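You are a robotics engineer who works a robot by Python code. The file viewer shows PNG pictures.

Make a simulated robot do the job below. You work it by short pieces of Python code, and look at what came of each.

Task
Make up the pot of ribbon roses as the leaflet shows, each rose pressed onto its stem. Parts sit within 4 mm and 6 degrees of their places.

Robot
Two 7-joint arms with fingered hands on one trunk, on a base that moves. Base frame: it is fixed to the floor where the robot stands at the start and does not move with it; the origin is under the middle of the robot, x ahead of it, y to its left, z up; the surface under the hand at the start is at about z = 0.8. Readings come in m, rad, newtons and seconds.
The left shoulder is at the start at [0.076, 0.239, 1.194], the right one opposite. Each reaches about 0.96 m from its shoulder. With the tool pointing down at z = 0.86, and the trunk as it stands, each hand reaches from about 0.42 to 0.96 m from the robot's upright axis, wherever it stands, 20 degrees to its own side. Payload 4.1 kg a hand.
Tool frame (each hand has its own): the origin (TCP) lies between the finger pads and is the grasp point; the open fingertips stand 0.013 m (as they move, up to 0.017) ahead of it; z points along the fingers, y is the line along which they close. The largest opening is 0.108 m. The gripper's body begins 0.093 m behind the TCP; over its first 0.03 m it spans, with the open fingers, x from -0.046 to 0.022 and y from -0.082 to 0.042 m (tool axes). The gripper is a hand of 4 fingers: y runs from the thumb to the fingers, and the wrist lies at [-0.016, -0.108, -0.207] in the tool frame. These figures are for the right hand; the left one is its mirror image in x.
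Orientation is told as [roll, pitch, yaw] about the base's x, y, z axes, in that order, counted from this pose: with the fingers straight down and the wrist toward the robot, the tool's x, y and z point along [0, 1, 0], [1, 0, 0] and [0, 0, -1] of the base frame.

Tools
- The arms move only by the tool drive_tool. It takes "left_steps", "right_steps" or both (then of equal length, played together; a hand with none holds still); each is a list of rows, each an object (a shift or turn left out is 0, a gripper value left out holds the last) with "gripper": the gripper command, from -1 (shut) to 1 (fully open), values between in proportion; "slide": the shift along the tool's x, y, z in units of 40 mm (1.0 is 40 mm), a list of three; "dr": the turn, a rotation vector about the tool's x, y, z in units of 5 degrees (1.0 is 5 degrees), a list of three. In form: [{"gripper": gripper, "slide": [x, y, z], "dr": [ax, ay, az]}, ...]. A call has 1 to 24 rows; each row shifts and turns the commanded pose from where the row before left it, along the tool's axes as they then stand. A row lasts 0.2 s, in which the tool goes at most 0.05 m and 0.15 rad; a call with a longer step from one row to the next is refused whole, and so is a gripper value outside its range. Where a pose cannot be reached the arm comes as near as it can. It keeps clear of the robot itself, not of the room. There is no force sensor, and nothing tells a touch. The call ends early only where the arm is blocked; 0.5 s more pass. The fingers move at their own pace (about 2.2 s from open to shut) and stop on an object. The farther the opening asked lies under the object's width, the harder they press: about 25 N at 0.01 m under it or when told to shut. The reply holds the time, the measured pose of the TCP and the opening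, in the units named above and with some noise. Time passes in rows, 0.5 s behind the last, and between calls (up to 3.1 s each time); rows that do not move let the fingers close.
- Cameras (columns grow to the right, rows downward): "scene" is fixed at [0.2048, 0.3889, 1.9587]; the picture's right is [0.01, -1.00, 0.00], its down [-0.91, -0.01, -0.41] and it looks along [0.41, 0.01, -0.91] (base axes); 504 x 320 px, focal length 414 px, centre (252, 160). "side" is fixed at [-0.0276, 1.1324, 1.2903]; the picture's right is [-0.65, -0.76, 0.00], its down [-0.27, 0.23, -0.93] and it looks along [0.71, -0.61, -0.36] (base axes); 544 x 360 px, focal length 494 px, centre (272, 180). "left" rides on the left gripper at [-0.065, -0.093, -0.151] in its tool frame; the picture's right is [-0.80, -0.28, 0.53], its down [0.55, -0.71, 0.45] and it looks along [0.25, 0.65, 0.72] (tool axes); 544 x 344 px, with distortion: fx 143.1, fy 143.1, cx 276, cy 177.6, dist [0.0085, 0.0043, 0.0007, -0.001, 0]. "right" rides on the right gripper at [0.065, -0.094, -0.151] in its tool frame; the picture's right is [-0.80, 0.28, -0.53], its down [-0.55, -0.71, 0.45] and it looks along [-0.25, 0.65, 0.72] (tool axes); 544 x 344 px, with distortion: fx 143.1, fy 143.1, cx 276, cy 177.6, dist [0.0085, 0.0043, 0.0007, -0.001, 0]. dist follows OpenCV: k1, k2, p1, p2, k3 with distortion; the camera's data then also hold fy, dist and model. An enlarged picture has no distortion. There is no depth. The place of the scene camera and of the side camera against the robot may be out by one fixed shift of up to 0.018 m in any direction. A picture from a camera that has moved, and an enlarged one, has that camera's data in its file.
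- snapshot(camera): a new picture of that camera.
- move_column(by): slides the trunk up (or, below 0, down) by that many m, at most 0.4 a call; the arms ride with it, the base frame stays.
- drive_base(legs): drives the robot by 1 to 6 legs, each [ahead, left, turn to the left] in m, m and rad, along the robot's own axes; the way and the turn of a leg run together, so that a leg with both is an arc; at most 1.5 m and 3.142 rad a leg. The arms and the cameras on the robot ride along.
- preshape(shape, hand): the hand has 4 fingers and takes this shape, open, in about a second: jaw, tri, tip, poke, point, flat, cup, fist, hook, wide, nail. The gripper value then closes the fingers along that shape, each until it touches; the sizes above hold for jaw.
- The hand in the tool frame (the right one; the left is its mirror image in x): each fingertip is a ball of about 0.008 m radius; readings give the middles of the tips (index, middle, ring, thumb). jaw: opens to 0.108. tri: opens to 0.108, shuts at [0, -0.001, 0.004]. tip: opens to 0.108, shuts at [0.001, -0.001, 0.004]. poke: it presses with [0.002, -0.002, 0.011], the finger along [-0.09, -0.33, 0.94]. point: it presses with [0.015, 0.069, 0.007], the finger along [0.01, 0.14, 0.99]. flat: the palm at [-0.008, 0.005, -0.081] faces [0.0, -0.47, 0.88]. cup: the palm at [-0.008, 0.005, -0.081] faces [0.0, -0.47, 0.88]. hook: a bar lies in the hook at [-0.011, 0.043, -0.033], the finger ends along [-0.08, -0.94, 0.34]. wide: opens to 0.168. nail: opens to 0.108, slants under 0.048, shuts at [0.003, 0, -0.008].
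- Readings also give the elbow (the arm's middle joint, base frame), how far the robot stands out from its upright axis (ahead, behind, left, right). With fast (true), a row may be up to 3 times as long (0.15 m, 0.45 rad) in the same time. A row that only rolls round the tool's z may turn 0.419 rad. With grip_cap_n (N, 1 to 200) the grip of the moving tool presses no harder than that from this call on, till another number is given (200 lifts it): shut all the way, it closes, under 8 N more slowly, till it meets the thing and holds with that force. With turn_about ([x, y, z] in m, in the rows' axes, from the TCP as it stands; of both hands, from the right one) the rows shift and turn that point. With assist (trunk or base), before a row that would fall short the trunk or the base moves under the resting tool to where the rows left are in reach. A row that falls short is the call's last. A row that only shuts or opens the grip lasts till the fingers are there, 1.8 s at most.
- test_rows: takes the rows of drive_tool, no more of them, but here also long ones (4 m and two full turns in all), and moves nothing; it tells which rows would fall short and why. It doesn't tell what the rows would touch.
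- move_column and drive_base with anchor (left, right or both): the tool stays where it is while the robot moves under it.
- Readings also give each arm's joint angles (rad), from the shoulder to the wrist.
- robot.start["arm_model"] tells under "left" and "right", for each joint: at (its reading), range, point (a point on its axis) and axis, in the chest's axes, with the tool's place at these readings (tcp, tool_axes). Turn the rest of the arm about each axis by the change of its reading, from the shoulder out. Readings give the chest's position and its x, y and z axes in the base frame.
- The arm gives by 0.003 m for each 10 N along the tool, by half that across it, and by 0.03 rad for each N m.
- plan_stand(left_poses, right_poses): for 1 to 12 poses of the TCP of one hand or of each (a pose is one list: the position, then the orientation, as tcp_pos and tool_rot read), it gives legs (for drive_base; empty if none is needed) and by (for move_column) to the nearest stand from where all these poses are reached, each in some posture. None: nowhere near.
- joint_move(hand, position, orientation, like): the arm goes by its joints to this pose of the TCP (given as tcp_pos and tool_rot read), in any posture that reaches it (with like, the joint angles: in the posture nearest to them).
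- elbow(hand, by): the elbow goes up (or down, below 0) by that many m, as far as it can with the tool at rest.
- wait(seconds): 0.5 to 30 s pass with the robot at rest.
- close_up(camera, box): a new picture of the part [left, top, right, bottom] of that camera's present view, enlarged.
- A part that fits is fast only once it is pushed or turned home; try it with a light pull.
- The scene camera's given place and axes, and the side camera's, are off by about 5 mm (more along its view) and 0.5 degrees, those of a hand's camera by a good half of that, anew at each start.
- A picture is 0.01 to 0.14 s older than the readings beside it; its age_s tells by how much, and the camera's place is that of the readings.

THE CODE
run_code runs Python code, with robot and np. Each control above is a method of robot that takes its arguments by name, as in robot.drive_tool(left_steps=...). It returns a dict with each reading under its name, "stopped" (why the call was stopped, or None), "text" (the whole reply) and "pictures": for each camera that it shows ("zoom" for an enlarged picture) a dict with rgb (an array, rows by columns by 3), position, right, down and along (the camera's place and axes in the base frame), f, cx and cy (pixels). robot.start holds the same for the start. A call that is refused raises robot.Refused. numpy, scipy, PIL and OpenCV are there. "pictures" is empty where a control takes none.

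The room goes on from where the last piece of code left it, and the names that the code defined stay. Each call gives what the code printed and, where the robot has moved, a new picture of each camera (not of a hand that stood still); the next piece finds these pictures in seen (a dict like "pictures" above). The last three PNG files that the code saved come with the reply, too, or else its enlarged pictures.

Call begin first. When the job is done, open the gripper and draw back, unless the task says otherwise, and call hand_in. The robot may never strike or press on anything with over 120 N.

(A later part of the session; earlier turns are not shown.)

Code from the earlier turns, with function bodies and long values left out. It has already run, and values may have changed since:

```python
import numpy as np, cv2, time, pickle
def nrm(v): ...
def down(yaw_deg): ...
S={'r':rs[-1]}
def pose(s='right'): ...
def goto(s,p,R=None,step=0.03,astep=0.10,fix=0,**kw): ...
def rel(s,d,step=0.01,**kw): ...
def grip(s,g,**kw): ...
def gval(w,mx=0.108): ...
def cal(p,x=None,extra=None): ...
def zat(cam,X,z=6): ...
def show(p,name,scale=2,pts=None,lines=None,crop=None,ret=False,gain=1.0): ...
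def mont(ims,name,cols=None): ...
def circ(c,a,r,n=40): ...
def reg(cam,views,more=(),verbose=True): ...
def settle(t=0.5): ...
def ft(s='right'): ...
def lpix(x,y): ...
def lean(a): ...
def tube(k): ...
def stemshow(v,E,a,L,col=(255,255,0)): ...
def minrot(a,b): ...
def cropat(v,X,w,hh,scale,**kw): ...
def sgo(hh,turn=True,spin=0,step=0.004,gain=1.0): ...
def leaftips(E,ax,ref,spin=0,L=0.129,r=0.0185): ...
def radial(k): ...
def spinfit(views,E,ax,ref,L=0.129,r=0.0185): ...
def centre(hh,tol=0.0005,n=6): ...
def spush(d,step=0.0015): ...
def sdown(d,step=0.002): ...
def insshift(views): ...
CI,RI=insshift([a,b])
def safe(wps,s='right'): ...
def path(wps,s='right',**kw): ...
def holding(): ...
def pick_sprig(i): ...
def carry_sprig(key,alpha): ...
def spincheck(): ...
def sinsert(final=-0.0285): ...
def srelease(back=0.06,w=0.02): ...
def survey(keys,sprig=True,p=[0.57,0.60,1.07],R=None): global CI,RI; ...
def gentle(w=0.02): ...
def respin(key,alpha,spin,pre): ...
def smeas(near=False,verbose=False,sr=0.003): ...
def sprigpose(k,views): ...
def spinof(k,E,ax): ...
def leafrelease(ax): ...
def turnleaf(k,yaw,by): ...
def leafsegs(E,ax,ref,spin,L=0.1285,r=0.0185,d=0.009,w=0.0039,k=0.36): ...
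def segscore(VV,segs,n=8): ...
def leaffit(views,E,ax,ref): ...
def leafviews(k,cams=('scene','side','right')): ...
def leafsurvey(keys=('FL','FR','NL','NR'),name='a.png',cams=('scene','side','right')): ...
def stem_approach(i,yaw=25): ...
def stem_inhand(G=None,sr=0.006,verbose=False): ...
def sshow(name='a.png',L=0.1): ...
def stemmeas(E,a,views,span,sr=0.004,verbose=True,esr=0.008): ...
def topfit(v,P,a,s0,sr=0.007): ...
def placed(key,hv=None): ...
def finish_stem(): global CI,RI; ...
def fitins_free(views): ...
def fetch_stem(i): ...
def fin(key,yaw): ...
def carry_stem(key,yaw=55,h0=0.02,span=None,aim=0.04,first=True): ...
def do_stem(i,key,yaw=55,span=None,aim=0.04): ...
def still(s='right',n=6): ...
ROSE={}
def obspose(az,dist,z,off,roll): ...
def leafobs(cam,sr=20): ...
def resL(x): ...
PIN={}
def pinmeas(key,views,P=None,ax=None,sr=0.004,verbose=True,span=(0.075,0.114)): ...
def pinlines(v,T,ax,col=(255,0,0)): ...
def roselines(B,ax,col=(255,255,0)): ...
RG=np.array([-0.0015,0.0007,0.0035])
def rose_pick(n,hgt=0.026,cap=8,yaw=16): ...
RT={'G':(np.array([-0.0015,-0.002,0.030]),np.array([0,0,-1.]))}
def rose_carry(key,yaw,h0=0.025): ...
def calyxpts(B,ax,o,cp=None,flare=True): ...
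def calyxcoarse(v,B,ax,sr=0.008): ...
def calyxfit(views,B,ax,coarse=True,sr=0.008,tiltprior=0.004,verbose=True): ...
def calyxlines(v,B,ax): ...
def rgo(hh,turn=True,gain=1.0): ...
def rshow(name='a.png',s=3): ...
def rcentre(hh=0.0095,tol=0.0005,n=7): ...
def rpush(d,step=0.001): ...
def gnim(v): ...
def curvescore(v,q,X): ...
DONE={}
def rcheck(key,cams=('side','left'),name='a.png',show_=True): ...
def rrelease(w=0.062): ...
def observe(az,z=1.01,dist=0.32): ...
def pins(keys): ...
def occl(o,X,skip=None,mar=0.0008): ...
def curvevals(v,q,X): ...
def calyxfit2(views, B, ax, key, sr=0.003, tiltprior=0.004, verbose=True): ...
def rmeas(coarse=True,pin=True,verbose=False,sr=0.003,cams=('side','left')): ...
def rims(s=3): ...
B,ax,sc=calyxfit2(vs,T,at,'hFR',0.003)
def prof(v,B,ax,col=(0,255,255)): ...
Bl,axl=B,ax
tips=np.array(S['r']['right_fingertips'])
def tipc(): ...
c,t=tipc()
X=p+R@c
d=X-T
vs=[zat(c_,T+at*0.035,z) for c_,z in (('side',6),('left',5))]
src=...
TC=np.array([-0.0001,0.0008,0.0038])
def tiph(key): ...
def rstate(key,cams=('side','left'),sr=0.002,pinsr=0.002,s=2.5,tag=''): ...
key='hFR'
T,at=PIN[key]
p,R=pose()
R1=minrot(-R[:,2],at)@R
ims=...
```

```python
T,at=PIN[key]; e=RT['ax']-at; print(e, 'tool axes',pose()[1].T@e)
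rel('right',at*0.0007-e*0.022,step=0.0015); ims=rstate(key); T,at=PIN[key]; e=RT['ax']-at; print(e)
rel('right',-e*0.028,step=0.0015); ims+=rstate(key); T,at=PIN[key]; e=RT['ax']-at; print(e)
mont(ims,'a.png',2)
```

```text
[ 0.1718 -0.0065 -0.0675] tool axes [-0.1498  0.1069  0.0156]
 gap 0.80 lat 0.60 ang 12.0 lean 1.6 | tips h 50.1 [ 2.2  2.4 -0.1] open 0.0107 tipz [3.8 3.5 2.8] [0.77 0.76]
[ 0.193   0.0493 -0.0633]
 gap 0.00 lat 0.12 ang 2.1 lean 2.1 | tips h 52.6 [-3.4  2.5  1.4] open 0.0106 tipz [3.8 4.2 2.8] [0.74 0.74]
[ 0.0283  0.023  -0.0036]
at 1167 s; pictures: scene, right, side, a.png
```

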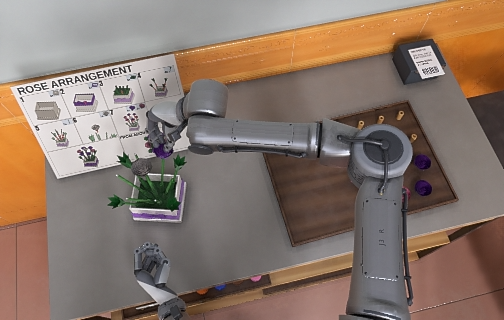

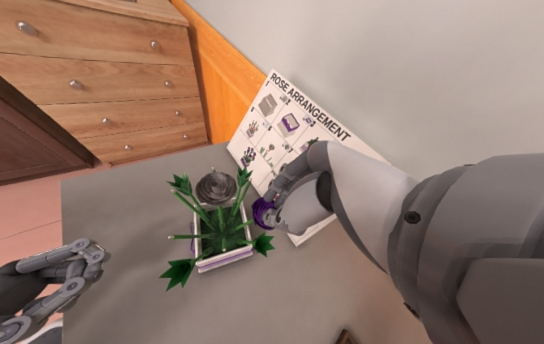

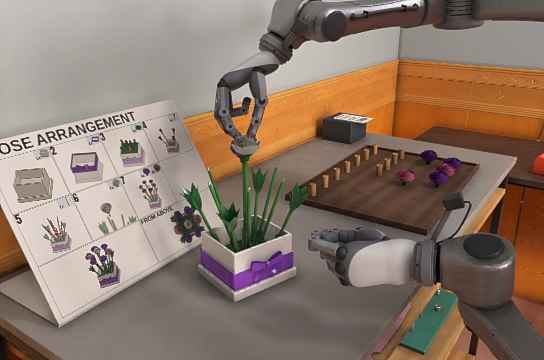

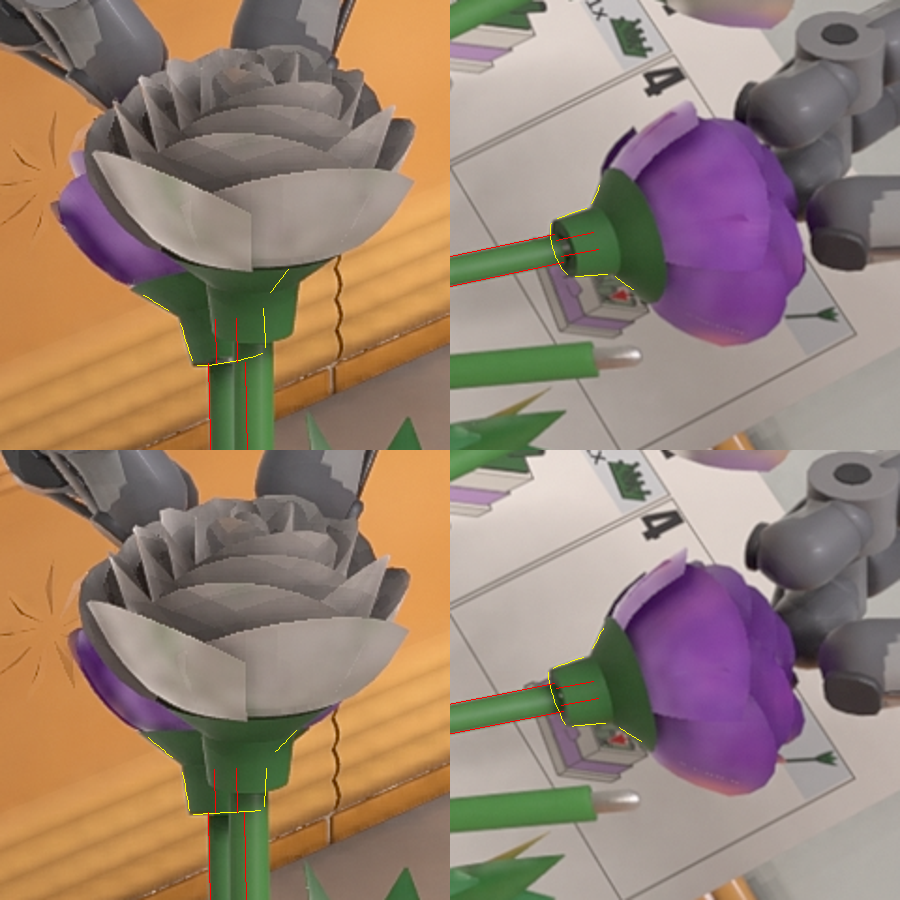

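```python
rpush(0.002); ims=rstate(key,pinsr=0.001); T,at=PIN[key]; e=RT['ax']-at; print(e)
mont(ims,'a.png',2)
```

```text
gap -0.31 lat 0.61 ang 1.4 lean 2.1 | tips h 51.8 [-5.2  1.2  1.7] open 0.0103 tipz [3.8 4.2 2.8] [0.72 0.73]
[ 0.0172  0.0173 -0.0016]
at 1170 s; pictures: scene, side, a.png
```

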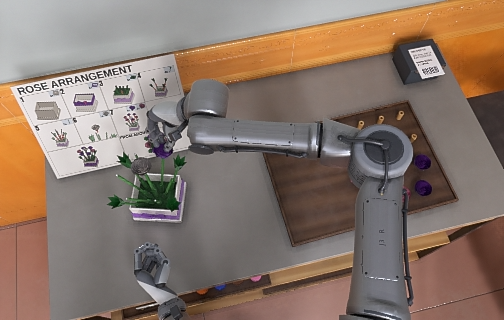

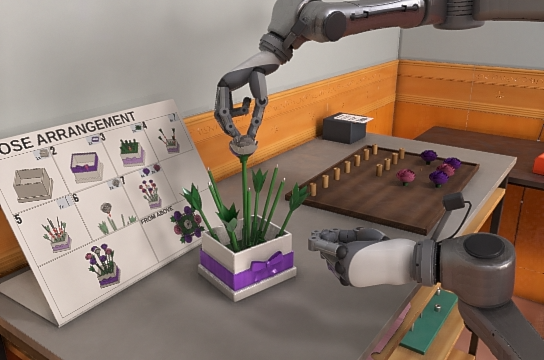

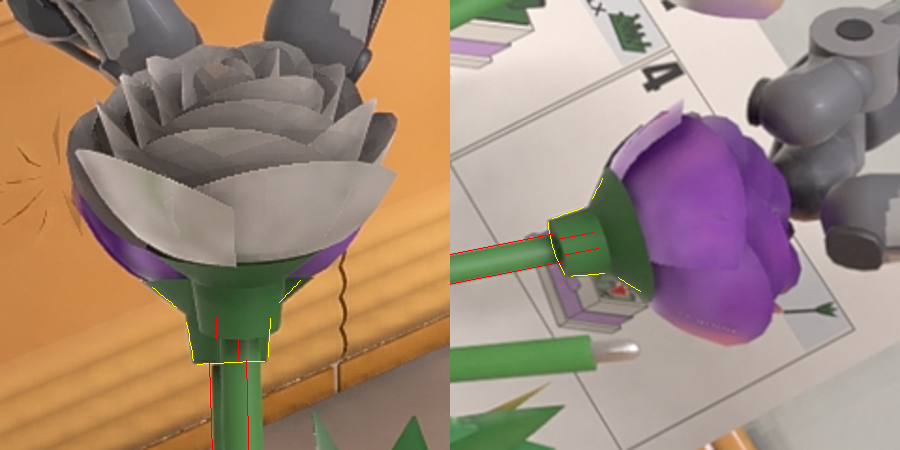

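```python
T,at=PIN[key]; rel('right',at*0.014,step=0.004); still(); settle(1.0)
ims=rstate(key,pinsr=0.001)
v=zat('side',CI+[0,0,0.02],2.6); v2=zat('left',CI+[0,0,0.04],2.6); reg('left',[v2],verbose=False)
L=[(circ(tube(k)[0],tube(k)[1],0.0045),(255,0,0)) for k in PIN]
ims+=[show(x,None,0.83,lines=L,ret=True,gain=1.3) for x in (v,v2)]
mont(ims,'a.png',2)
```

```text
gap 0.17 lat 0.14 ang 1.5 lean 1.9 | tips h 62.3 [-8.7 -3.5  1.9] open 0.0107 tipz [3.8 4.1 3.3] [0.66 0.75]
at 1173 s; pictures: scene, right, side, a.png
```

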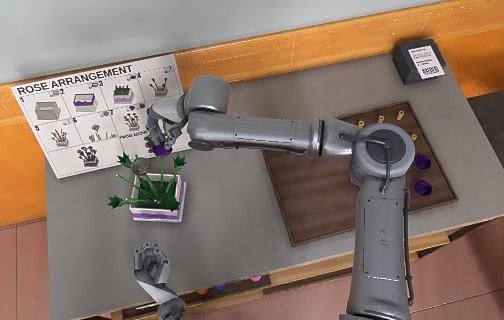

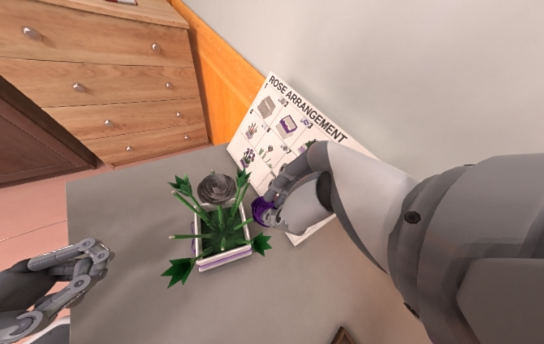

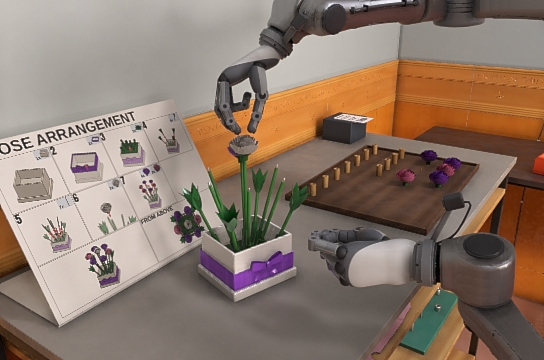

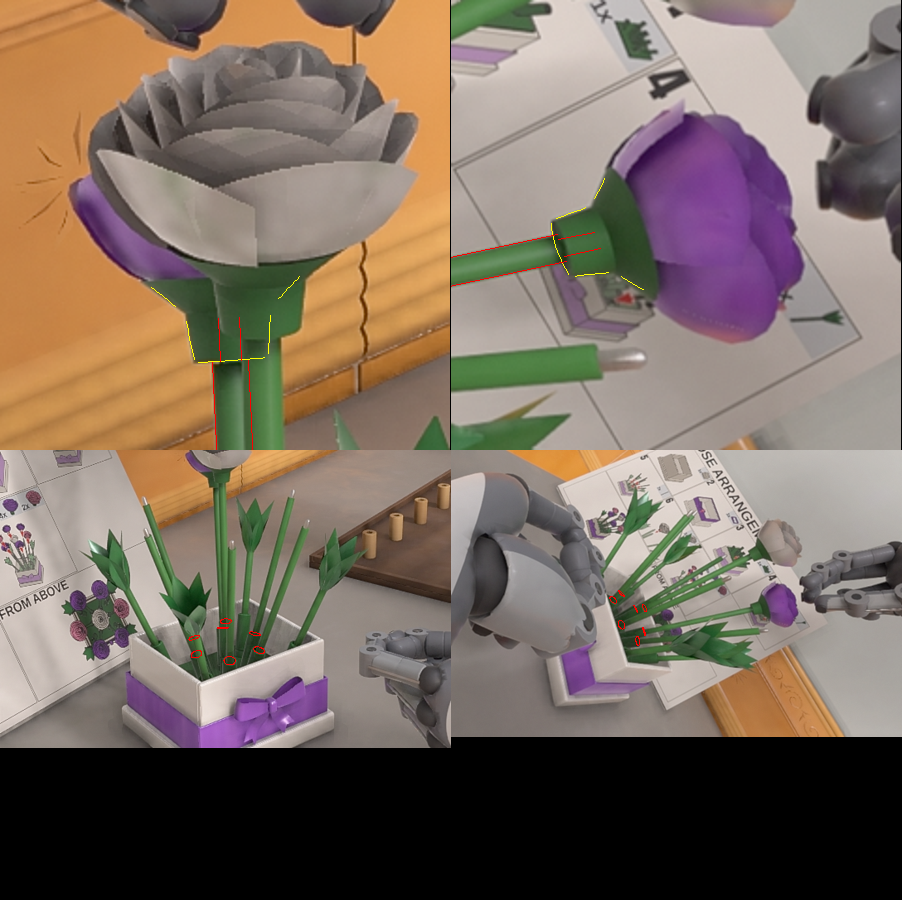

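```python
T,at=PIN[key]; m_,a_=tube(key); grip('right',gval(0.060)); G0=np.array([-0.003,0.0005,0.031])
R1=pose()[1]; R1=minrot(-R1[:,2],at)@R1; inw=(a_-at)*0.135*0.3
goto('right',T+inw+at*0.03-R1@G0,R1,step=0.005); still(); goto('right',T+inw-R1@G0,R1,step=0.005); still()
p,R=pose(); print('err',(p+R@G0-T-inw)*1000)
grip('right',-1,grip_cap_n=5); settle(2.0); ft()
ims=rstate(key,pinsr=0.002,sr=0.003)
rpush(-0.004); ims+=rstate(key,pinsr=0.002,sr=0.005)
mont(ims,'a.png',2)
```

```text
err [ 1.2245 -1.0389 -0.7147]
1181.2 0.0384 [[9.1, 25.9, 4.4], [-9.4, 28.0, 4.0], [-27.0, -6.3, -68.7], [-2.5, -27.9, 2.8]]
 gap 0.49 lat 0.48 ang 0.2 lean 2.1 | tips h 27.0 [-2.9  0.2  0.9] open 0.0378 tipz [4.4 4.  2.8] [0.6  0.76]
 gap 4.47 lat 0.37 ang 1.8 lean 2.1 | tips h 29.6 [-3.3  0.4  1.1] open 0.0376 tipz [4.4 4.  3.7] [0.71 0.71]
at 1184 s; pictures: scene, right, side, a.png
```

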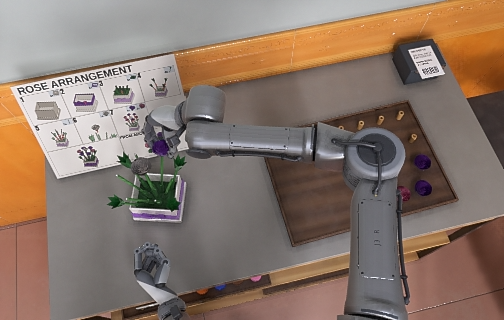

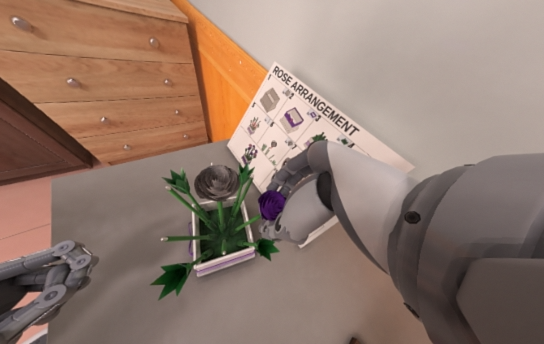

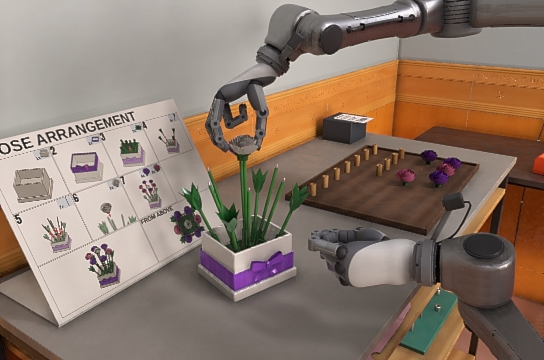

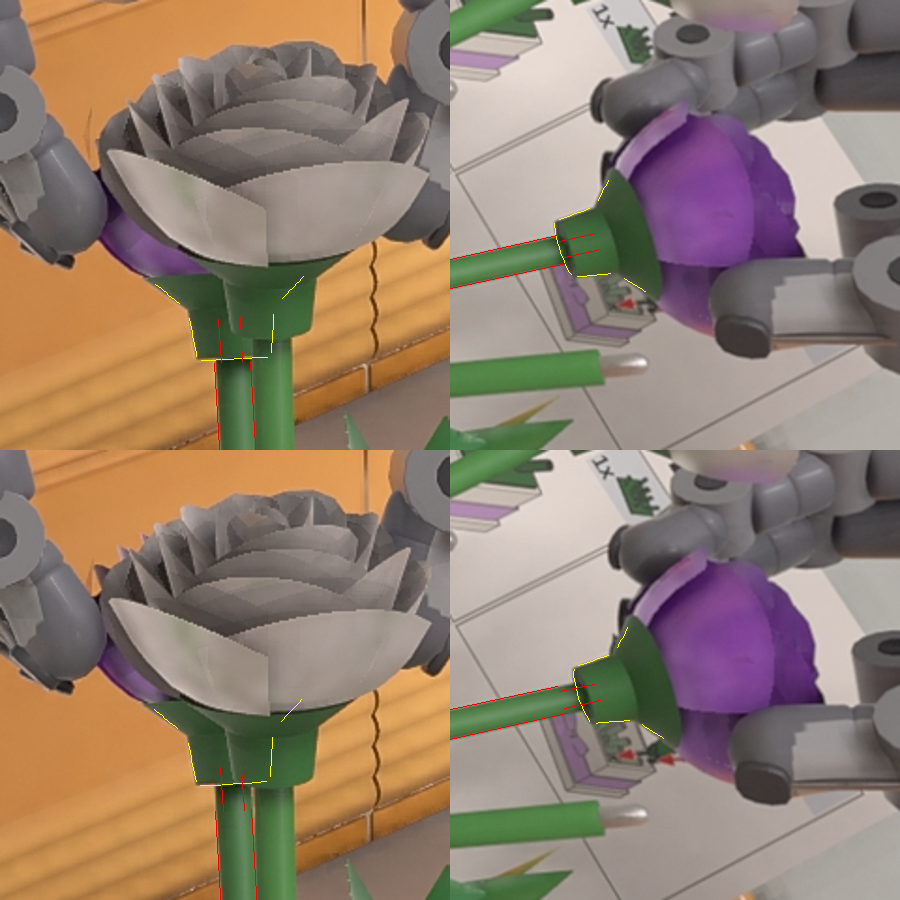

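```python
rpush(0.004); ims=rstate(key,pinsr=0.002,sr=0.003)
rrelease(); still(); ims+=rstate(key,pinsr=0.002,sr=0.003); DONE[key]=(RT['B'],RT['ax'])
mont(ims,'a.png',2)
print(ROSE)
```

```text
gap 1.63 lat 0.28 ang 0.6 lean 1.7 | tips h 27.9 [-3.3  1.6  1.2] open 0.04 tipz [4.5 3.7 2.5] [0.59 0.73]
 gap -0.03 lat 0.23 ang 0.8 lean 2.1 | tips h 86.1 [-3.1  2.3  1.3] open 0.0608 tipz [3.9 3.  3. ] [0.65 0.68]
{'pinkA': array([0.6538, 0.0935, 0.8078]), 'purA': array([0.6721, 0.0302, 0.8078]), 'grey': array([ 0.6904, -0.0332,  0.8078]), 'purB': array([ 0.7089, -0.0965,  0.8078]), 'purC': array([0.591 , 0.0409, 0.8078]), 'pinkB': array([ 0.6094, -0.0223,  0.8078]), 'purD': array([ 0.6278, -0.0856,  0.8078])}
at 1190 s; pictures: scene, right, side, a.png
```

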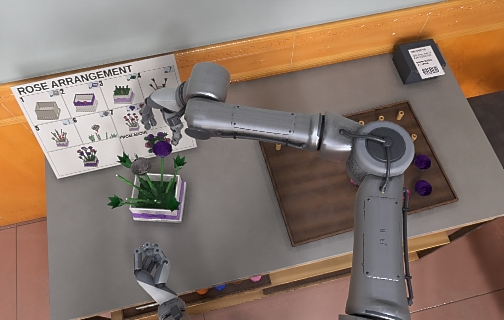

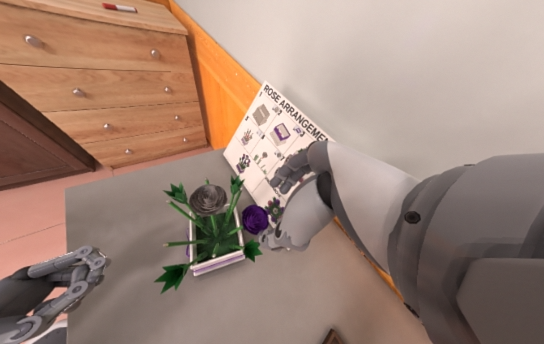

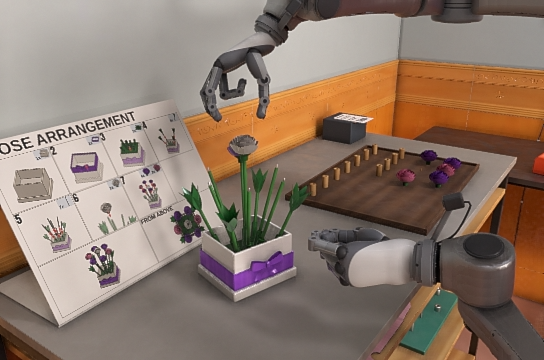

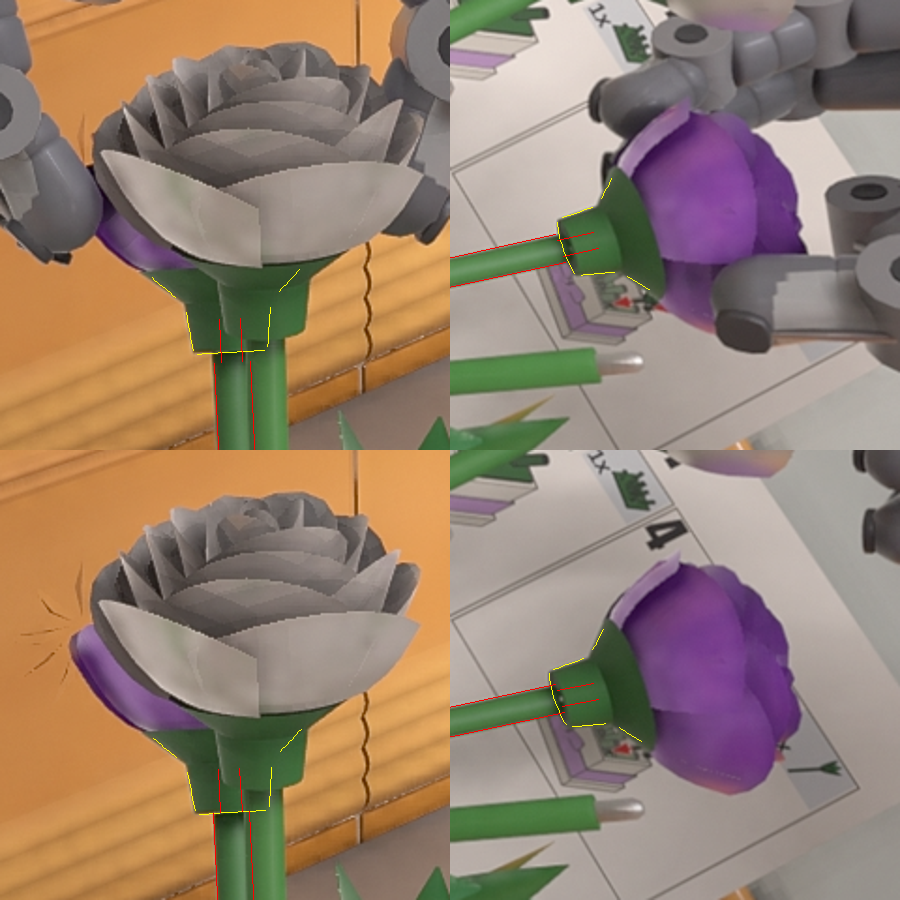

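```python
src='''
G0=np.array([-0.003,0.0005,0.031])
def regrip(key,yaw,h=0.0,cap=5,w=0.060,G=None):
    G=G0 if G is None else G
    RT['key']=key; T,at=PIN[key]; m_,a_=tube(key); grip('right',gval(w)); R1=lean(at)@down(yaw); R1=minrot(-R1[:,2],at)@R1; inw=(a_-at)*0.135*0.3
    p0,_=pose(); hi=T+inw+at*0.06-R1@G
    path([(np.array([hi[0],hi[1],max(hi[2],1.12)]),R1),(T+inw+at*0.035-R1@G,R1)],step=0.015); still(); goto('right',T+inw+at*h-R1@G,R1,step=0.005); still()
    for k in range(2):
        p,R=pose(); o=T+inw+at*h-(p+R@G)
        if np.linalg.norm(o)<0.0015: break
        rel('right',o*0.7); settle()
    grip('right',-1,grip_cap_n=cap); settle(2.0); ft()
'''
open('lib38.py','w').write(src); exec(src)
key='C'; RT['key']=key; ims=rstate('C',pinsr=0.006,sr=0.007)
print(PIN['C'], RT['B'])
mont(ims,'a.png',2)
```

```text
gap -0.29 lat 0.32 ang 0.8 lean 2.1 | tips h 58.8 [ 72.6 -46.   -3.1] open 0.0608 tipz [3.9 3.  3. ] [0.66 0.93]
(array([0.5946, 0.6609, 1.0171]), array([ 0.0316, -0.018 ,  0.9993])) [0.5949 0.661  1.0168]
at 1190 s; pictures: scene, side, a.png
```

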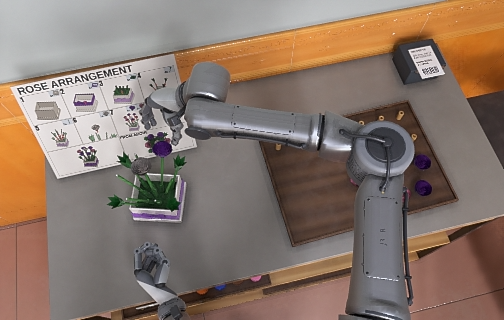

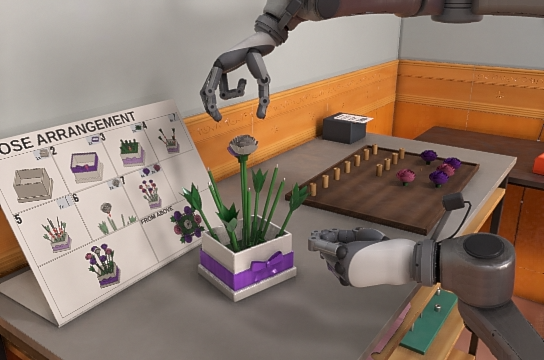

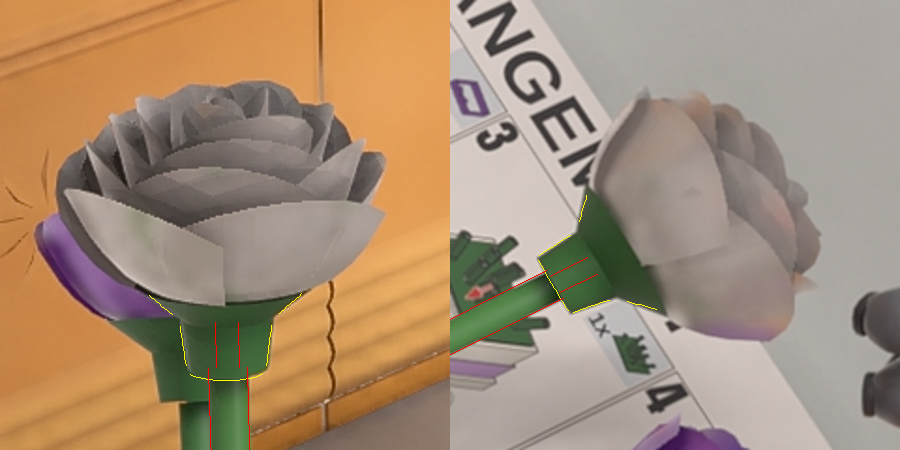

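```python
regrip('C',50); ims=rstate('C',pinsr=0.004,sr=0.005)
rpush(-0.004); ims+=rstate('C',pinsr=0.002,sr=0.006)
mont(ims,'a.png',2)
```

```text
1200.8 0.0397 [[8.6, 23.7, 4.4], [-8.6, 27.6, 4.2], [-27.7, -5.0, -70.3], [-3.3, -30.6, 3.1]]
 gap 0.52 lat 0.46 ang 1.3 lean 1.9 | tips h 27.6 [-3.   3.2  0.1] open 0.0399 tipz [4.4 4.2 3.1] [0.71 0.91]
 gap 6.54 lat 0.25 ang 0.5 lean 2.2 | tips h 30.9 [-2.1  3.3  0.1] open 0.0378 tipz [4.4 3.8 3.2] [0.58 0.82]
at 1203 s; pictures: scene, right, side, a.png
```

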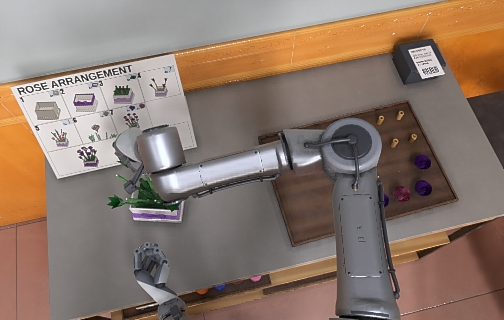

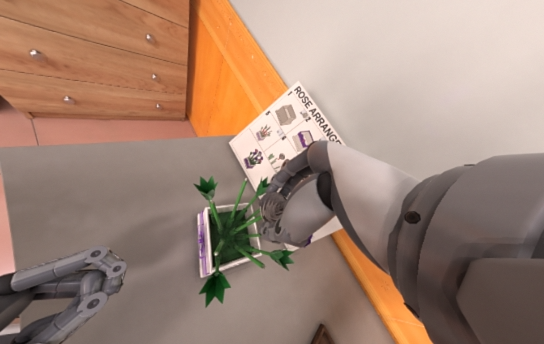

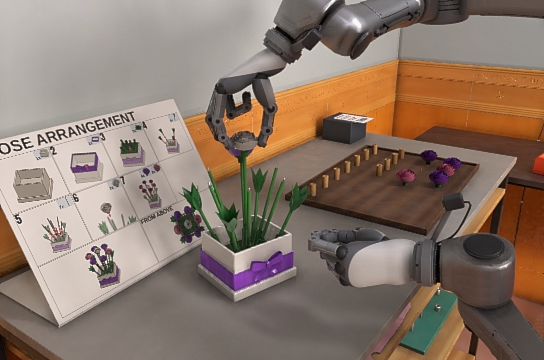

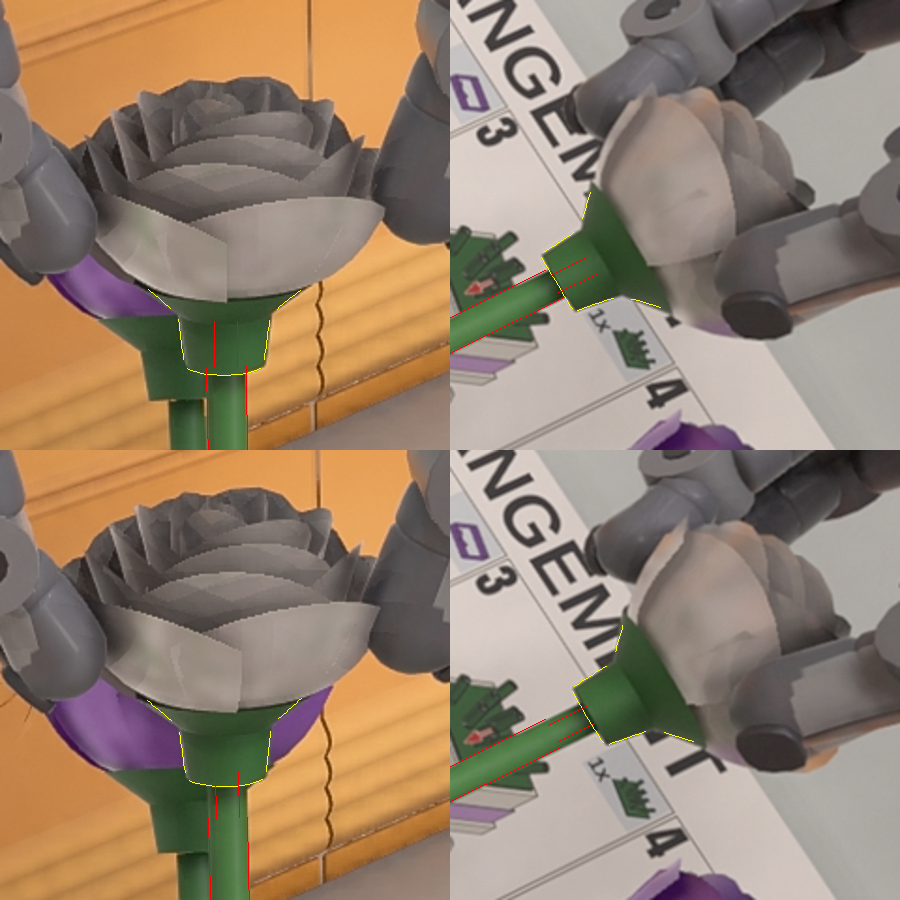

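```python
rpush(0.005); ims=rstate('C',pinsr=0.002,sr=0.004)
rrelease(); still(); ims+=rstate('C',pinsr=0.006,sr=0.006); DONE['C']=(RT['B'],RT['ax'])
mont(ims,'a.png',2)
```

```text
gap 2.08 lat 0.49 ang 0.2 lean 1.9 | tips h 26.9 [-0.9  3.4  0.1] open 0.0367 tipz [5.  5.  2.8] [0.65 0.86]
 gap 0.03 lat 0.38 ang 1.3 lean 1.8 | tips h 84.1 [-1.5  2.1  0.1] open 0.062 tipz [5.7 5.1 3.4] [0.7  0.89]
at 1210 s; pictures: scene, right, side, a.png
```

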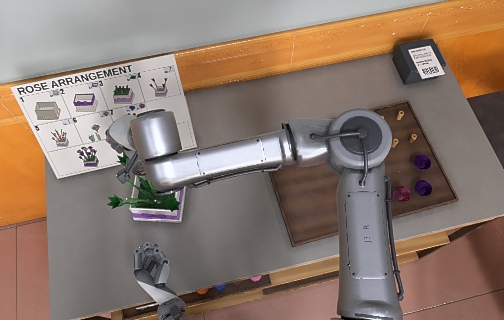

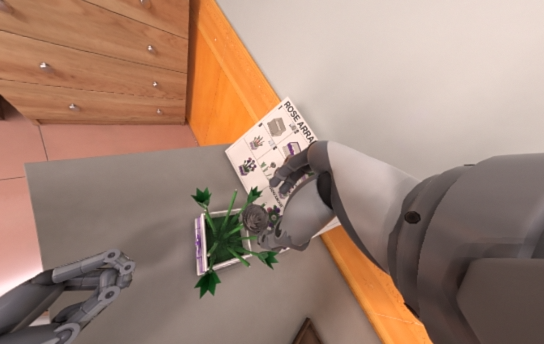

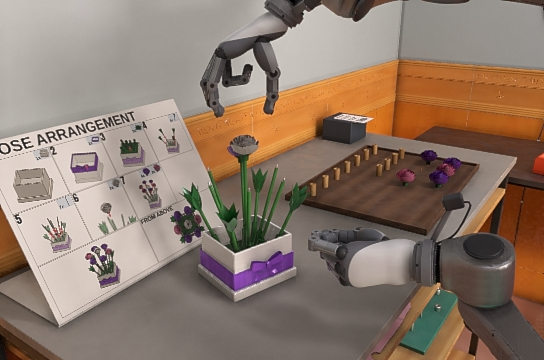

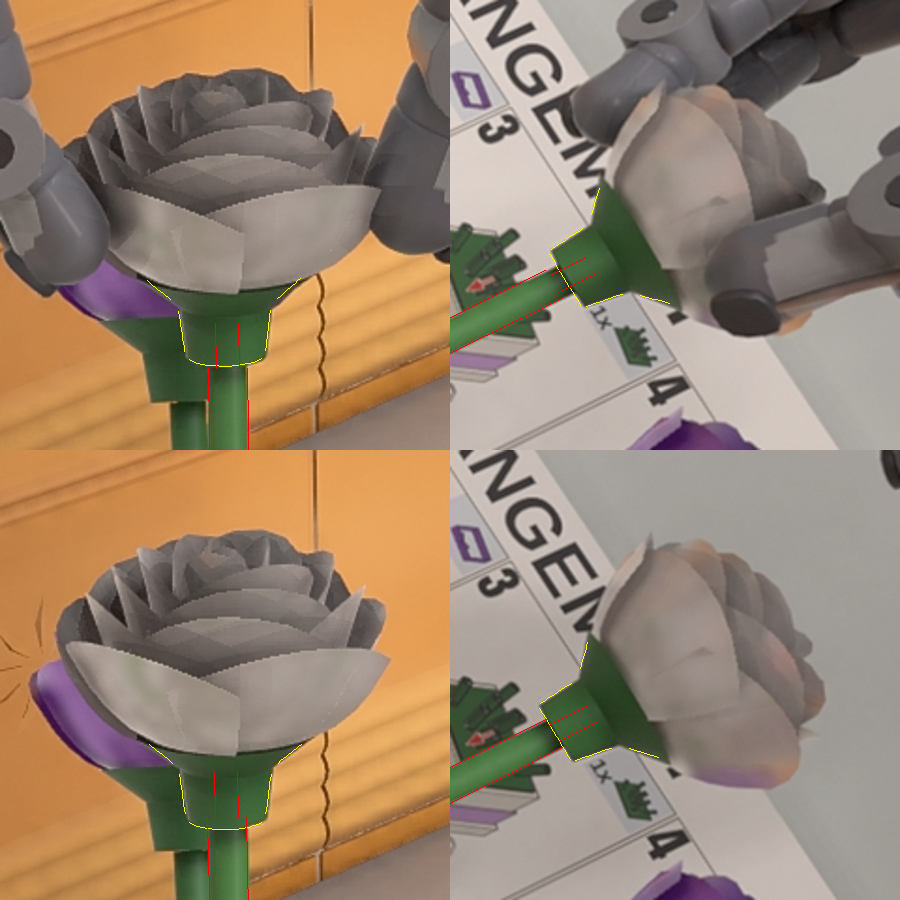

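```python
n='pinkA'; Rg=down(16); pg=lambda hgt: ROSE[n]+[0,0,hgt]-Rg@RG
p0,R0_=pose()
path([([p0[0],p0[1],1.125],R0_),([0.64,0.42,1.125],down(33)),([0.64,0.25,1.02],down(20)),(pg(0.13),Rg)],step=0.035); still()
goto('right',pg(0.065),Rg,step=0.02); still()
ims=[]
for hgt in (0.046,0.042,0.038,0.034):
    goto('right',pg(hgt),Rg,step=0.006); still()
    for k in range(3):
        o=pg(hgt)-pose()[0]
        if np.linalg.norm(o)<0.0013: break
        rel('right',o*0.7); settle()
    grip('right',-1,grip_cap_n=4); settle(2.5); print(hgt,((pose()[0]-pg(hgt))*1000).round(1),end=' '); ft()
    v=zat('side',ROSE[n]+[0,0,0.03],6); ims.append(cropat(v,ROSE[n]+[0,0,0.03],170,170,2.5,gain=1.3))
    grip('right',gval(0.056)); settle()
mont(ims,'a.png',2)
```

```text
0.046 [-0.6 -0.7  1. ] 1232.6 0.0175 [[8.9, 12.5, 4.3], [-8.9, 17.8, 3.6], [-27.3, -5.2, -68.1], [-0.4, -14.9, 2.3]]
0.042 [-0.7  1.1  1.7] 1239.9 0.0198 [[10.1, 13.2, 4.6], [-9.3, 20.7, 4.1], [-27.4, -5.8, -68.0], [-1.4, -20.1, 2.3]]
0.038 [-1.1  0.8  1.4] 1248.3 0.031 [[9.6, 18.7, 4.0], [-8.6, 22.9, 4.1], [-27.1, -5.6, -67.7], [-1.6, -24.9, 3.7]]
0.034 [ 0.9  1.2 -0.8] 1259.6 0.0384 [[9.6, 22.9, 4.3], [-9.0, 25.9, 3.4], [-26.8, -6.2, -67.7], [-2.3, -29.9, 3.3]]
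at 1262 s; pictures: scene, right, side, a.png
```

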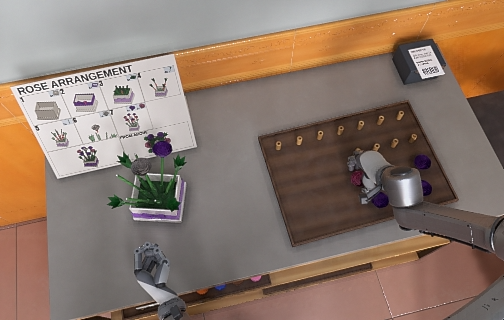

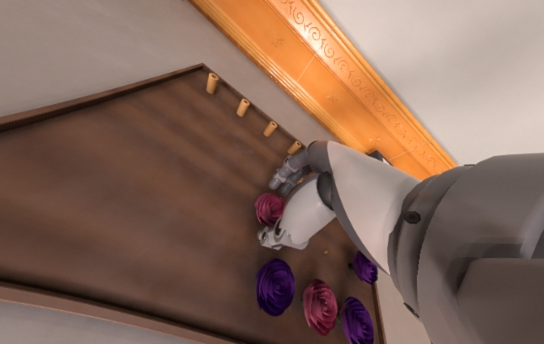

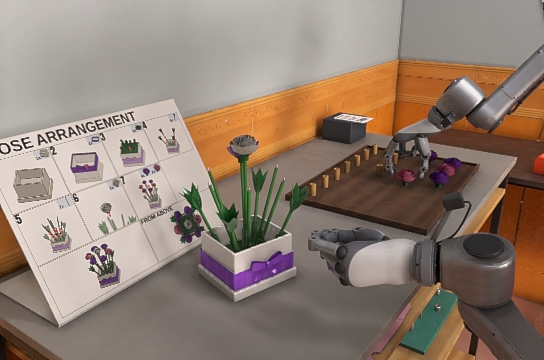

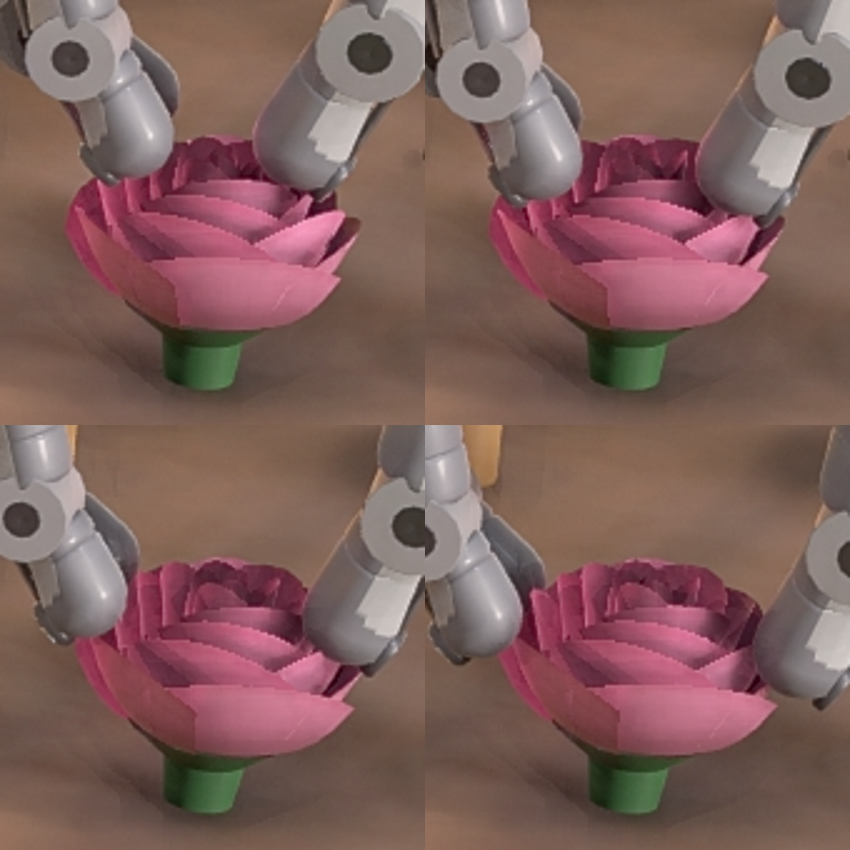

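```python
hgt=0.0295
goto('right',pg(hgt),Rg,step=0.006); still()
for k in range(3):
    o=pg(hgt)-pose()[0]
    if np.linalg.norm(o)<0.0013: break
    rel('right',o*0.7); settle()
grip('right',-1,grip_cap_n=8); settle(1.5); ft()
rel('right',[0,0,0.012],step=0.004); settle(); ft()
v=zat('side',ROSE[n]+[0,0,0.035],6); show(v,'a.png',1.5,gain=1.3)
```

```text
1266.6 0.0393 [[8.9, 24.9, 4.0], [-10.1, 28.1, 3.9], [-27.5, -4.3, -69.9], [-2.0, -28.7, 2.0]]
1268.2 0.0388 [[9.0, 24.3, 3.8], [-9.3, 27.0, 3.8], [-27.5, -4.3, -69.9], [-2.1, -29.9, 3.0]]
at 1268 s; pictures: scene, right, side, a.png
```

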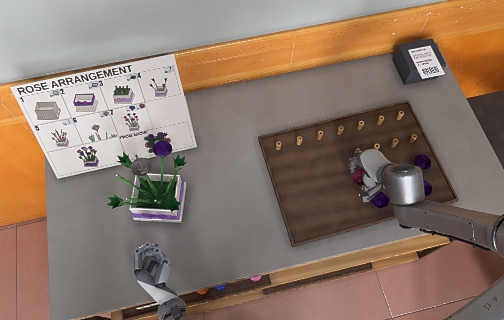

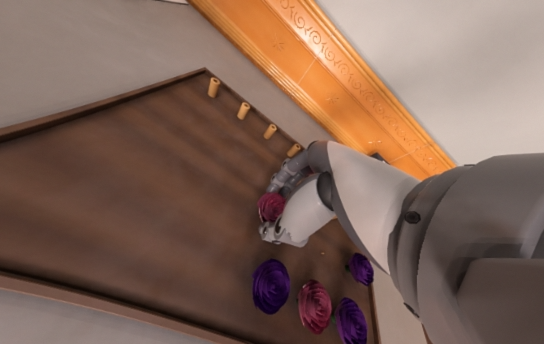

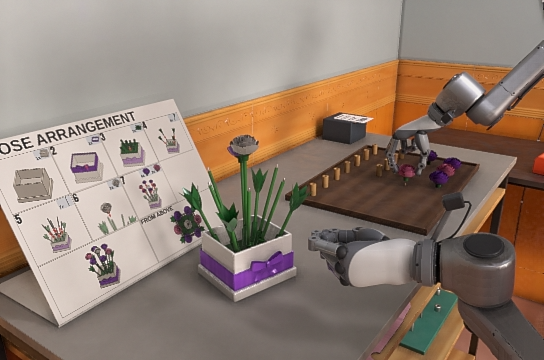

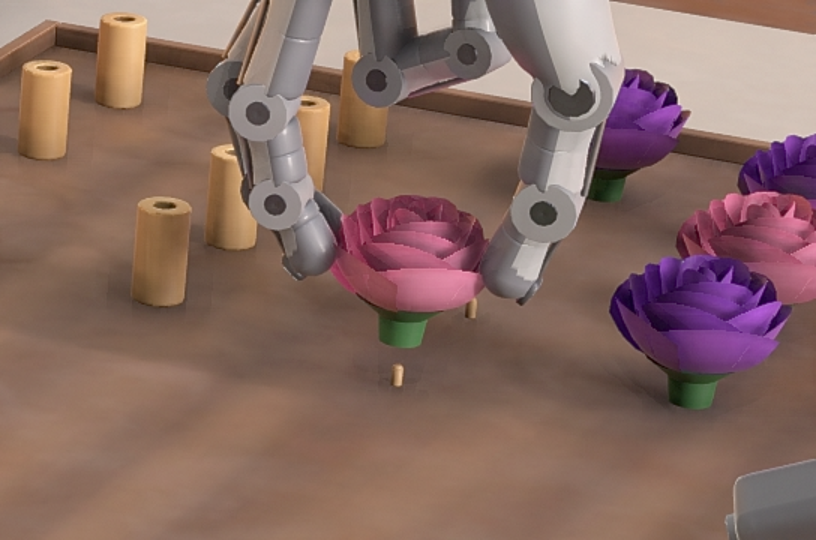

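```python
src='''
def handballs(w):
    P=[]
    for x,s in ((0.0095,1),(-0.0095,1),(-0.003,-1)):
        K=np.array([[x,s*(w/2+0.008),0.004],[x,s*(w/2+0.018),-0.018],[x,s*(w/2+0.024),-0.042],[x,s*(w/2+0.018),-0.075]])
        for a,b in zip(K[:-1],K[1:]): P+=list(a+np.linspace(0,1,5)[:,None]*(b-a))
    return np.array(P)
def clear(key,yaw,w=0.056,others=None):
    T,at=PIN[key]; R=lean(at)@down(yaw); p=T-R@G0; X=p+handballs(w)@R.T; out={}
    for k in (DONE if others is None else others):
        if k==key: continue
        c=PIN[k][0]+PIN[k][1]*0.029; out[k]=round(float((np.linalg.norm(X-c,axis=1).min()-0.025-0.010)*1000))
    return out
'''
open('lib39.py','w').write(src); exec(src)
order=['C','hFR','hR','hFL','hNR','hL','hNL']
for i,k in enumerate(order[2:]):
    print(k,[(y,min(clear(k,y,others=order[:i+2]).values())) for y in range(-10,100,10)])
```

```text
hR [(-10, 7), (0, 4), (10, 3), (20, 5), (30, 5), (40, 5), (50, 7), (60, 4), (70, 2), (80, 3), (90, 4)]
hFL [(-10, 23), (0, 16), (10, 10), (20, 6), (30, 4), (40, 5), (50, 9), (60, 15), (70, 10), (80, 8), (90, 7)]
hNR [(-10, 9), (0, 8), (10, 7), (20, 8), (30, 8), (40, 8), (50, 11), (60, 16), (70, 22), (80, 28), (90, 31)]
hL [(-10, 7), (0, 10), (10, 15), (20, 20), (30, 26), (40, 32), (50, 26), (60, 19), (70, 14), (80, 10), (90, 9)]
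hNL [(-10, 10), (0, 7), (10, 5), (20, 6), (30, 8), (40, 7), (50, 8), (60, 11), (70, 9), (80, 6), (90, 6)]
at 1268 s; pictures: none, as the robot has not moved
```

```python
RT['G']=(np.array([-0.003,0.0005,0.032]),np.array([0,0,-1.]))
rose_carry('hR',50,0.020); key='hR'
rmeas(sr=0.006,pin=0.004,verbose=True); mont(rims(4),'a.png')
```

```text
goto err mm [-1.8  1.9 -2. ] deg 0.48
goto err mm [ 1.2 -1.5  2.5] deg 0.34
1279.2 0.0392 [[10.1, 23.3, 3.3], [-9.5, 27.1, 4.8], [-27.5, -4.3, -69.9], [-2.1, -29.9, 3.0]]
calyx score [0.75 0.9 ] visible [1.0, 1.0]
hR [('side', 1.21), ('left', 1.37)] res [0. 0.] lean 1.5
gap 20.6 lat [ 3.23 -1.38 -0.41] ang 2.7 | in hand [-3.9  0.1 30.9] open 0.0392 sc [0.75 0.9 ] [1.0, 1.0]
at 1280 s; pictures: scene, right, side, a.png
```

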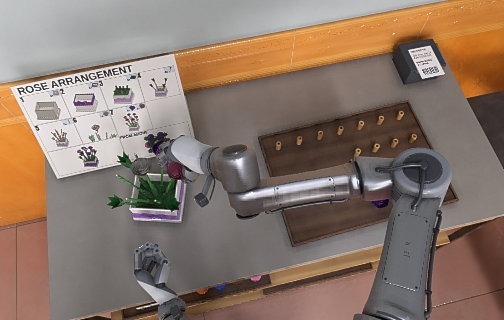

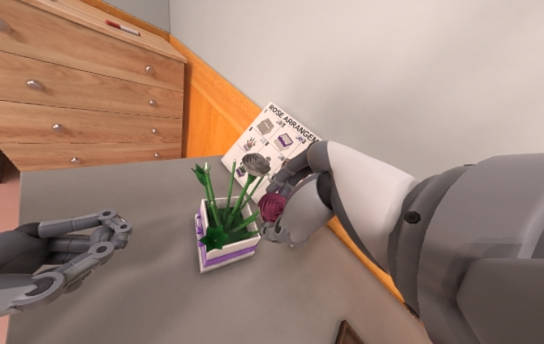

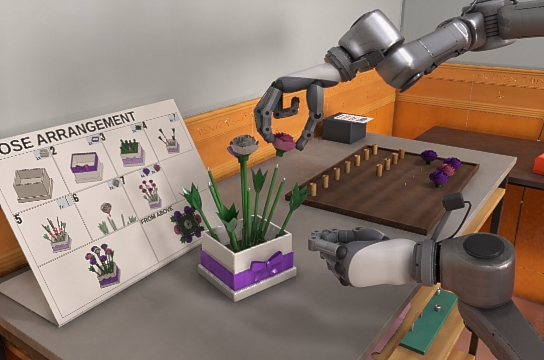

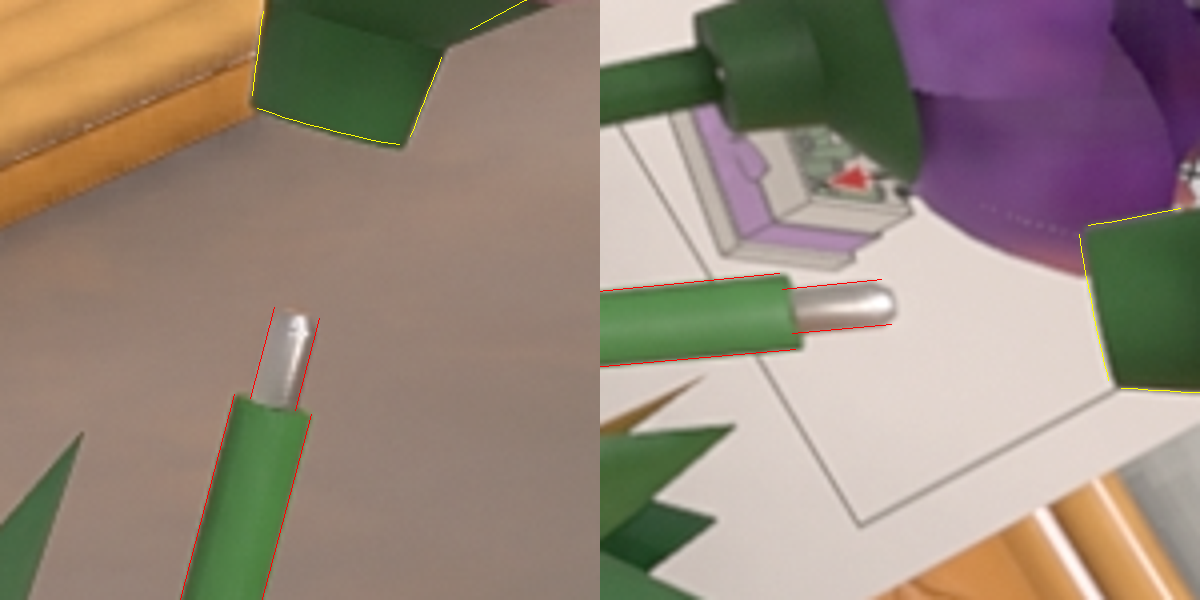

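```python
src='''
def rims(s=3): 
    T,at=PIN[RT['key']]
    return [cropat(v,T+at*0.008,150,150,s,lines=calyxlines(v,RT['B'],RT['ax'])+pinlines(v,T,at),gain=1.3) for v in RT['views']]
def ronto():
    rgo(0.012); rmeas(sr=0.003); ok=rcentre(0.009); ims=rims()
    if not ok: print('not centred'); return ims
    rpush(0.004); rmeas(sr=0.002)
    for k in range(4):
        if RT['h']<0.0007 or np.linalg.norm(RT['lat'])>0.0012 or RT['ang']>5: break
        h0=RT['h']; rpush(min(0.003,h0)); rmeas(sr=0.002)
    return ims+rims()
'''
open('lib40.py','w').write(src); exec(src)
mont(ronto(),'a.png',2); ft()
```

```text
gap 11.3 lat [-0.73  0.03  0.  ] ang 1.7 | in hand [-3.   0.4 31.2] open 0.0394 sc [0.83 0.91] [1.0, 1.0]
gap 9.4 lat [-0.28 -0.2  -0.07] ang 1.1 | in hand [-4.2  1.3 30.6] open 0.0394 sc [0.8 0.9] [1.0, 1.0]
gap 5.5 lat [ 0.21 -0.38 -0.12] ang 1.7 | in hand [-4.5  2.7 30.1] open 0.0391 sc [0.79 0.88] [1.0, 1.0]
gap 2.4 lat [ 0.05 -0.45 -0.15] ang 0.9 | in hand [-3.4  0.9 30.9] open 0.038 sc [0.79 0.89] [1.0, 1.0]
gap 0.2 lat [ 0.01 -0.29 -0.1 ] ang 1.4 | in hand [-4.5  2.3 31.2] open 0.0379 sc [0.72 0.81] [1.0, 1.0]
1288.4 0.0379 [[8.9, 24.0, 5.1], [-9.5, 27.1, 4.8], [-27.5, -4.3, -69.9], [-1.8, -28.8, 3.0]]
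at 1288 s; pictures: scene, right, side, a.png
```

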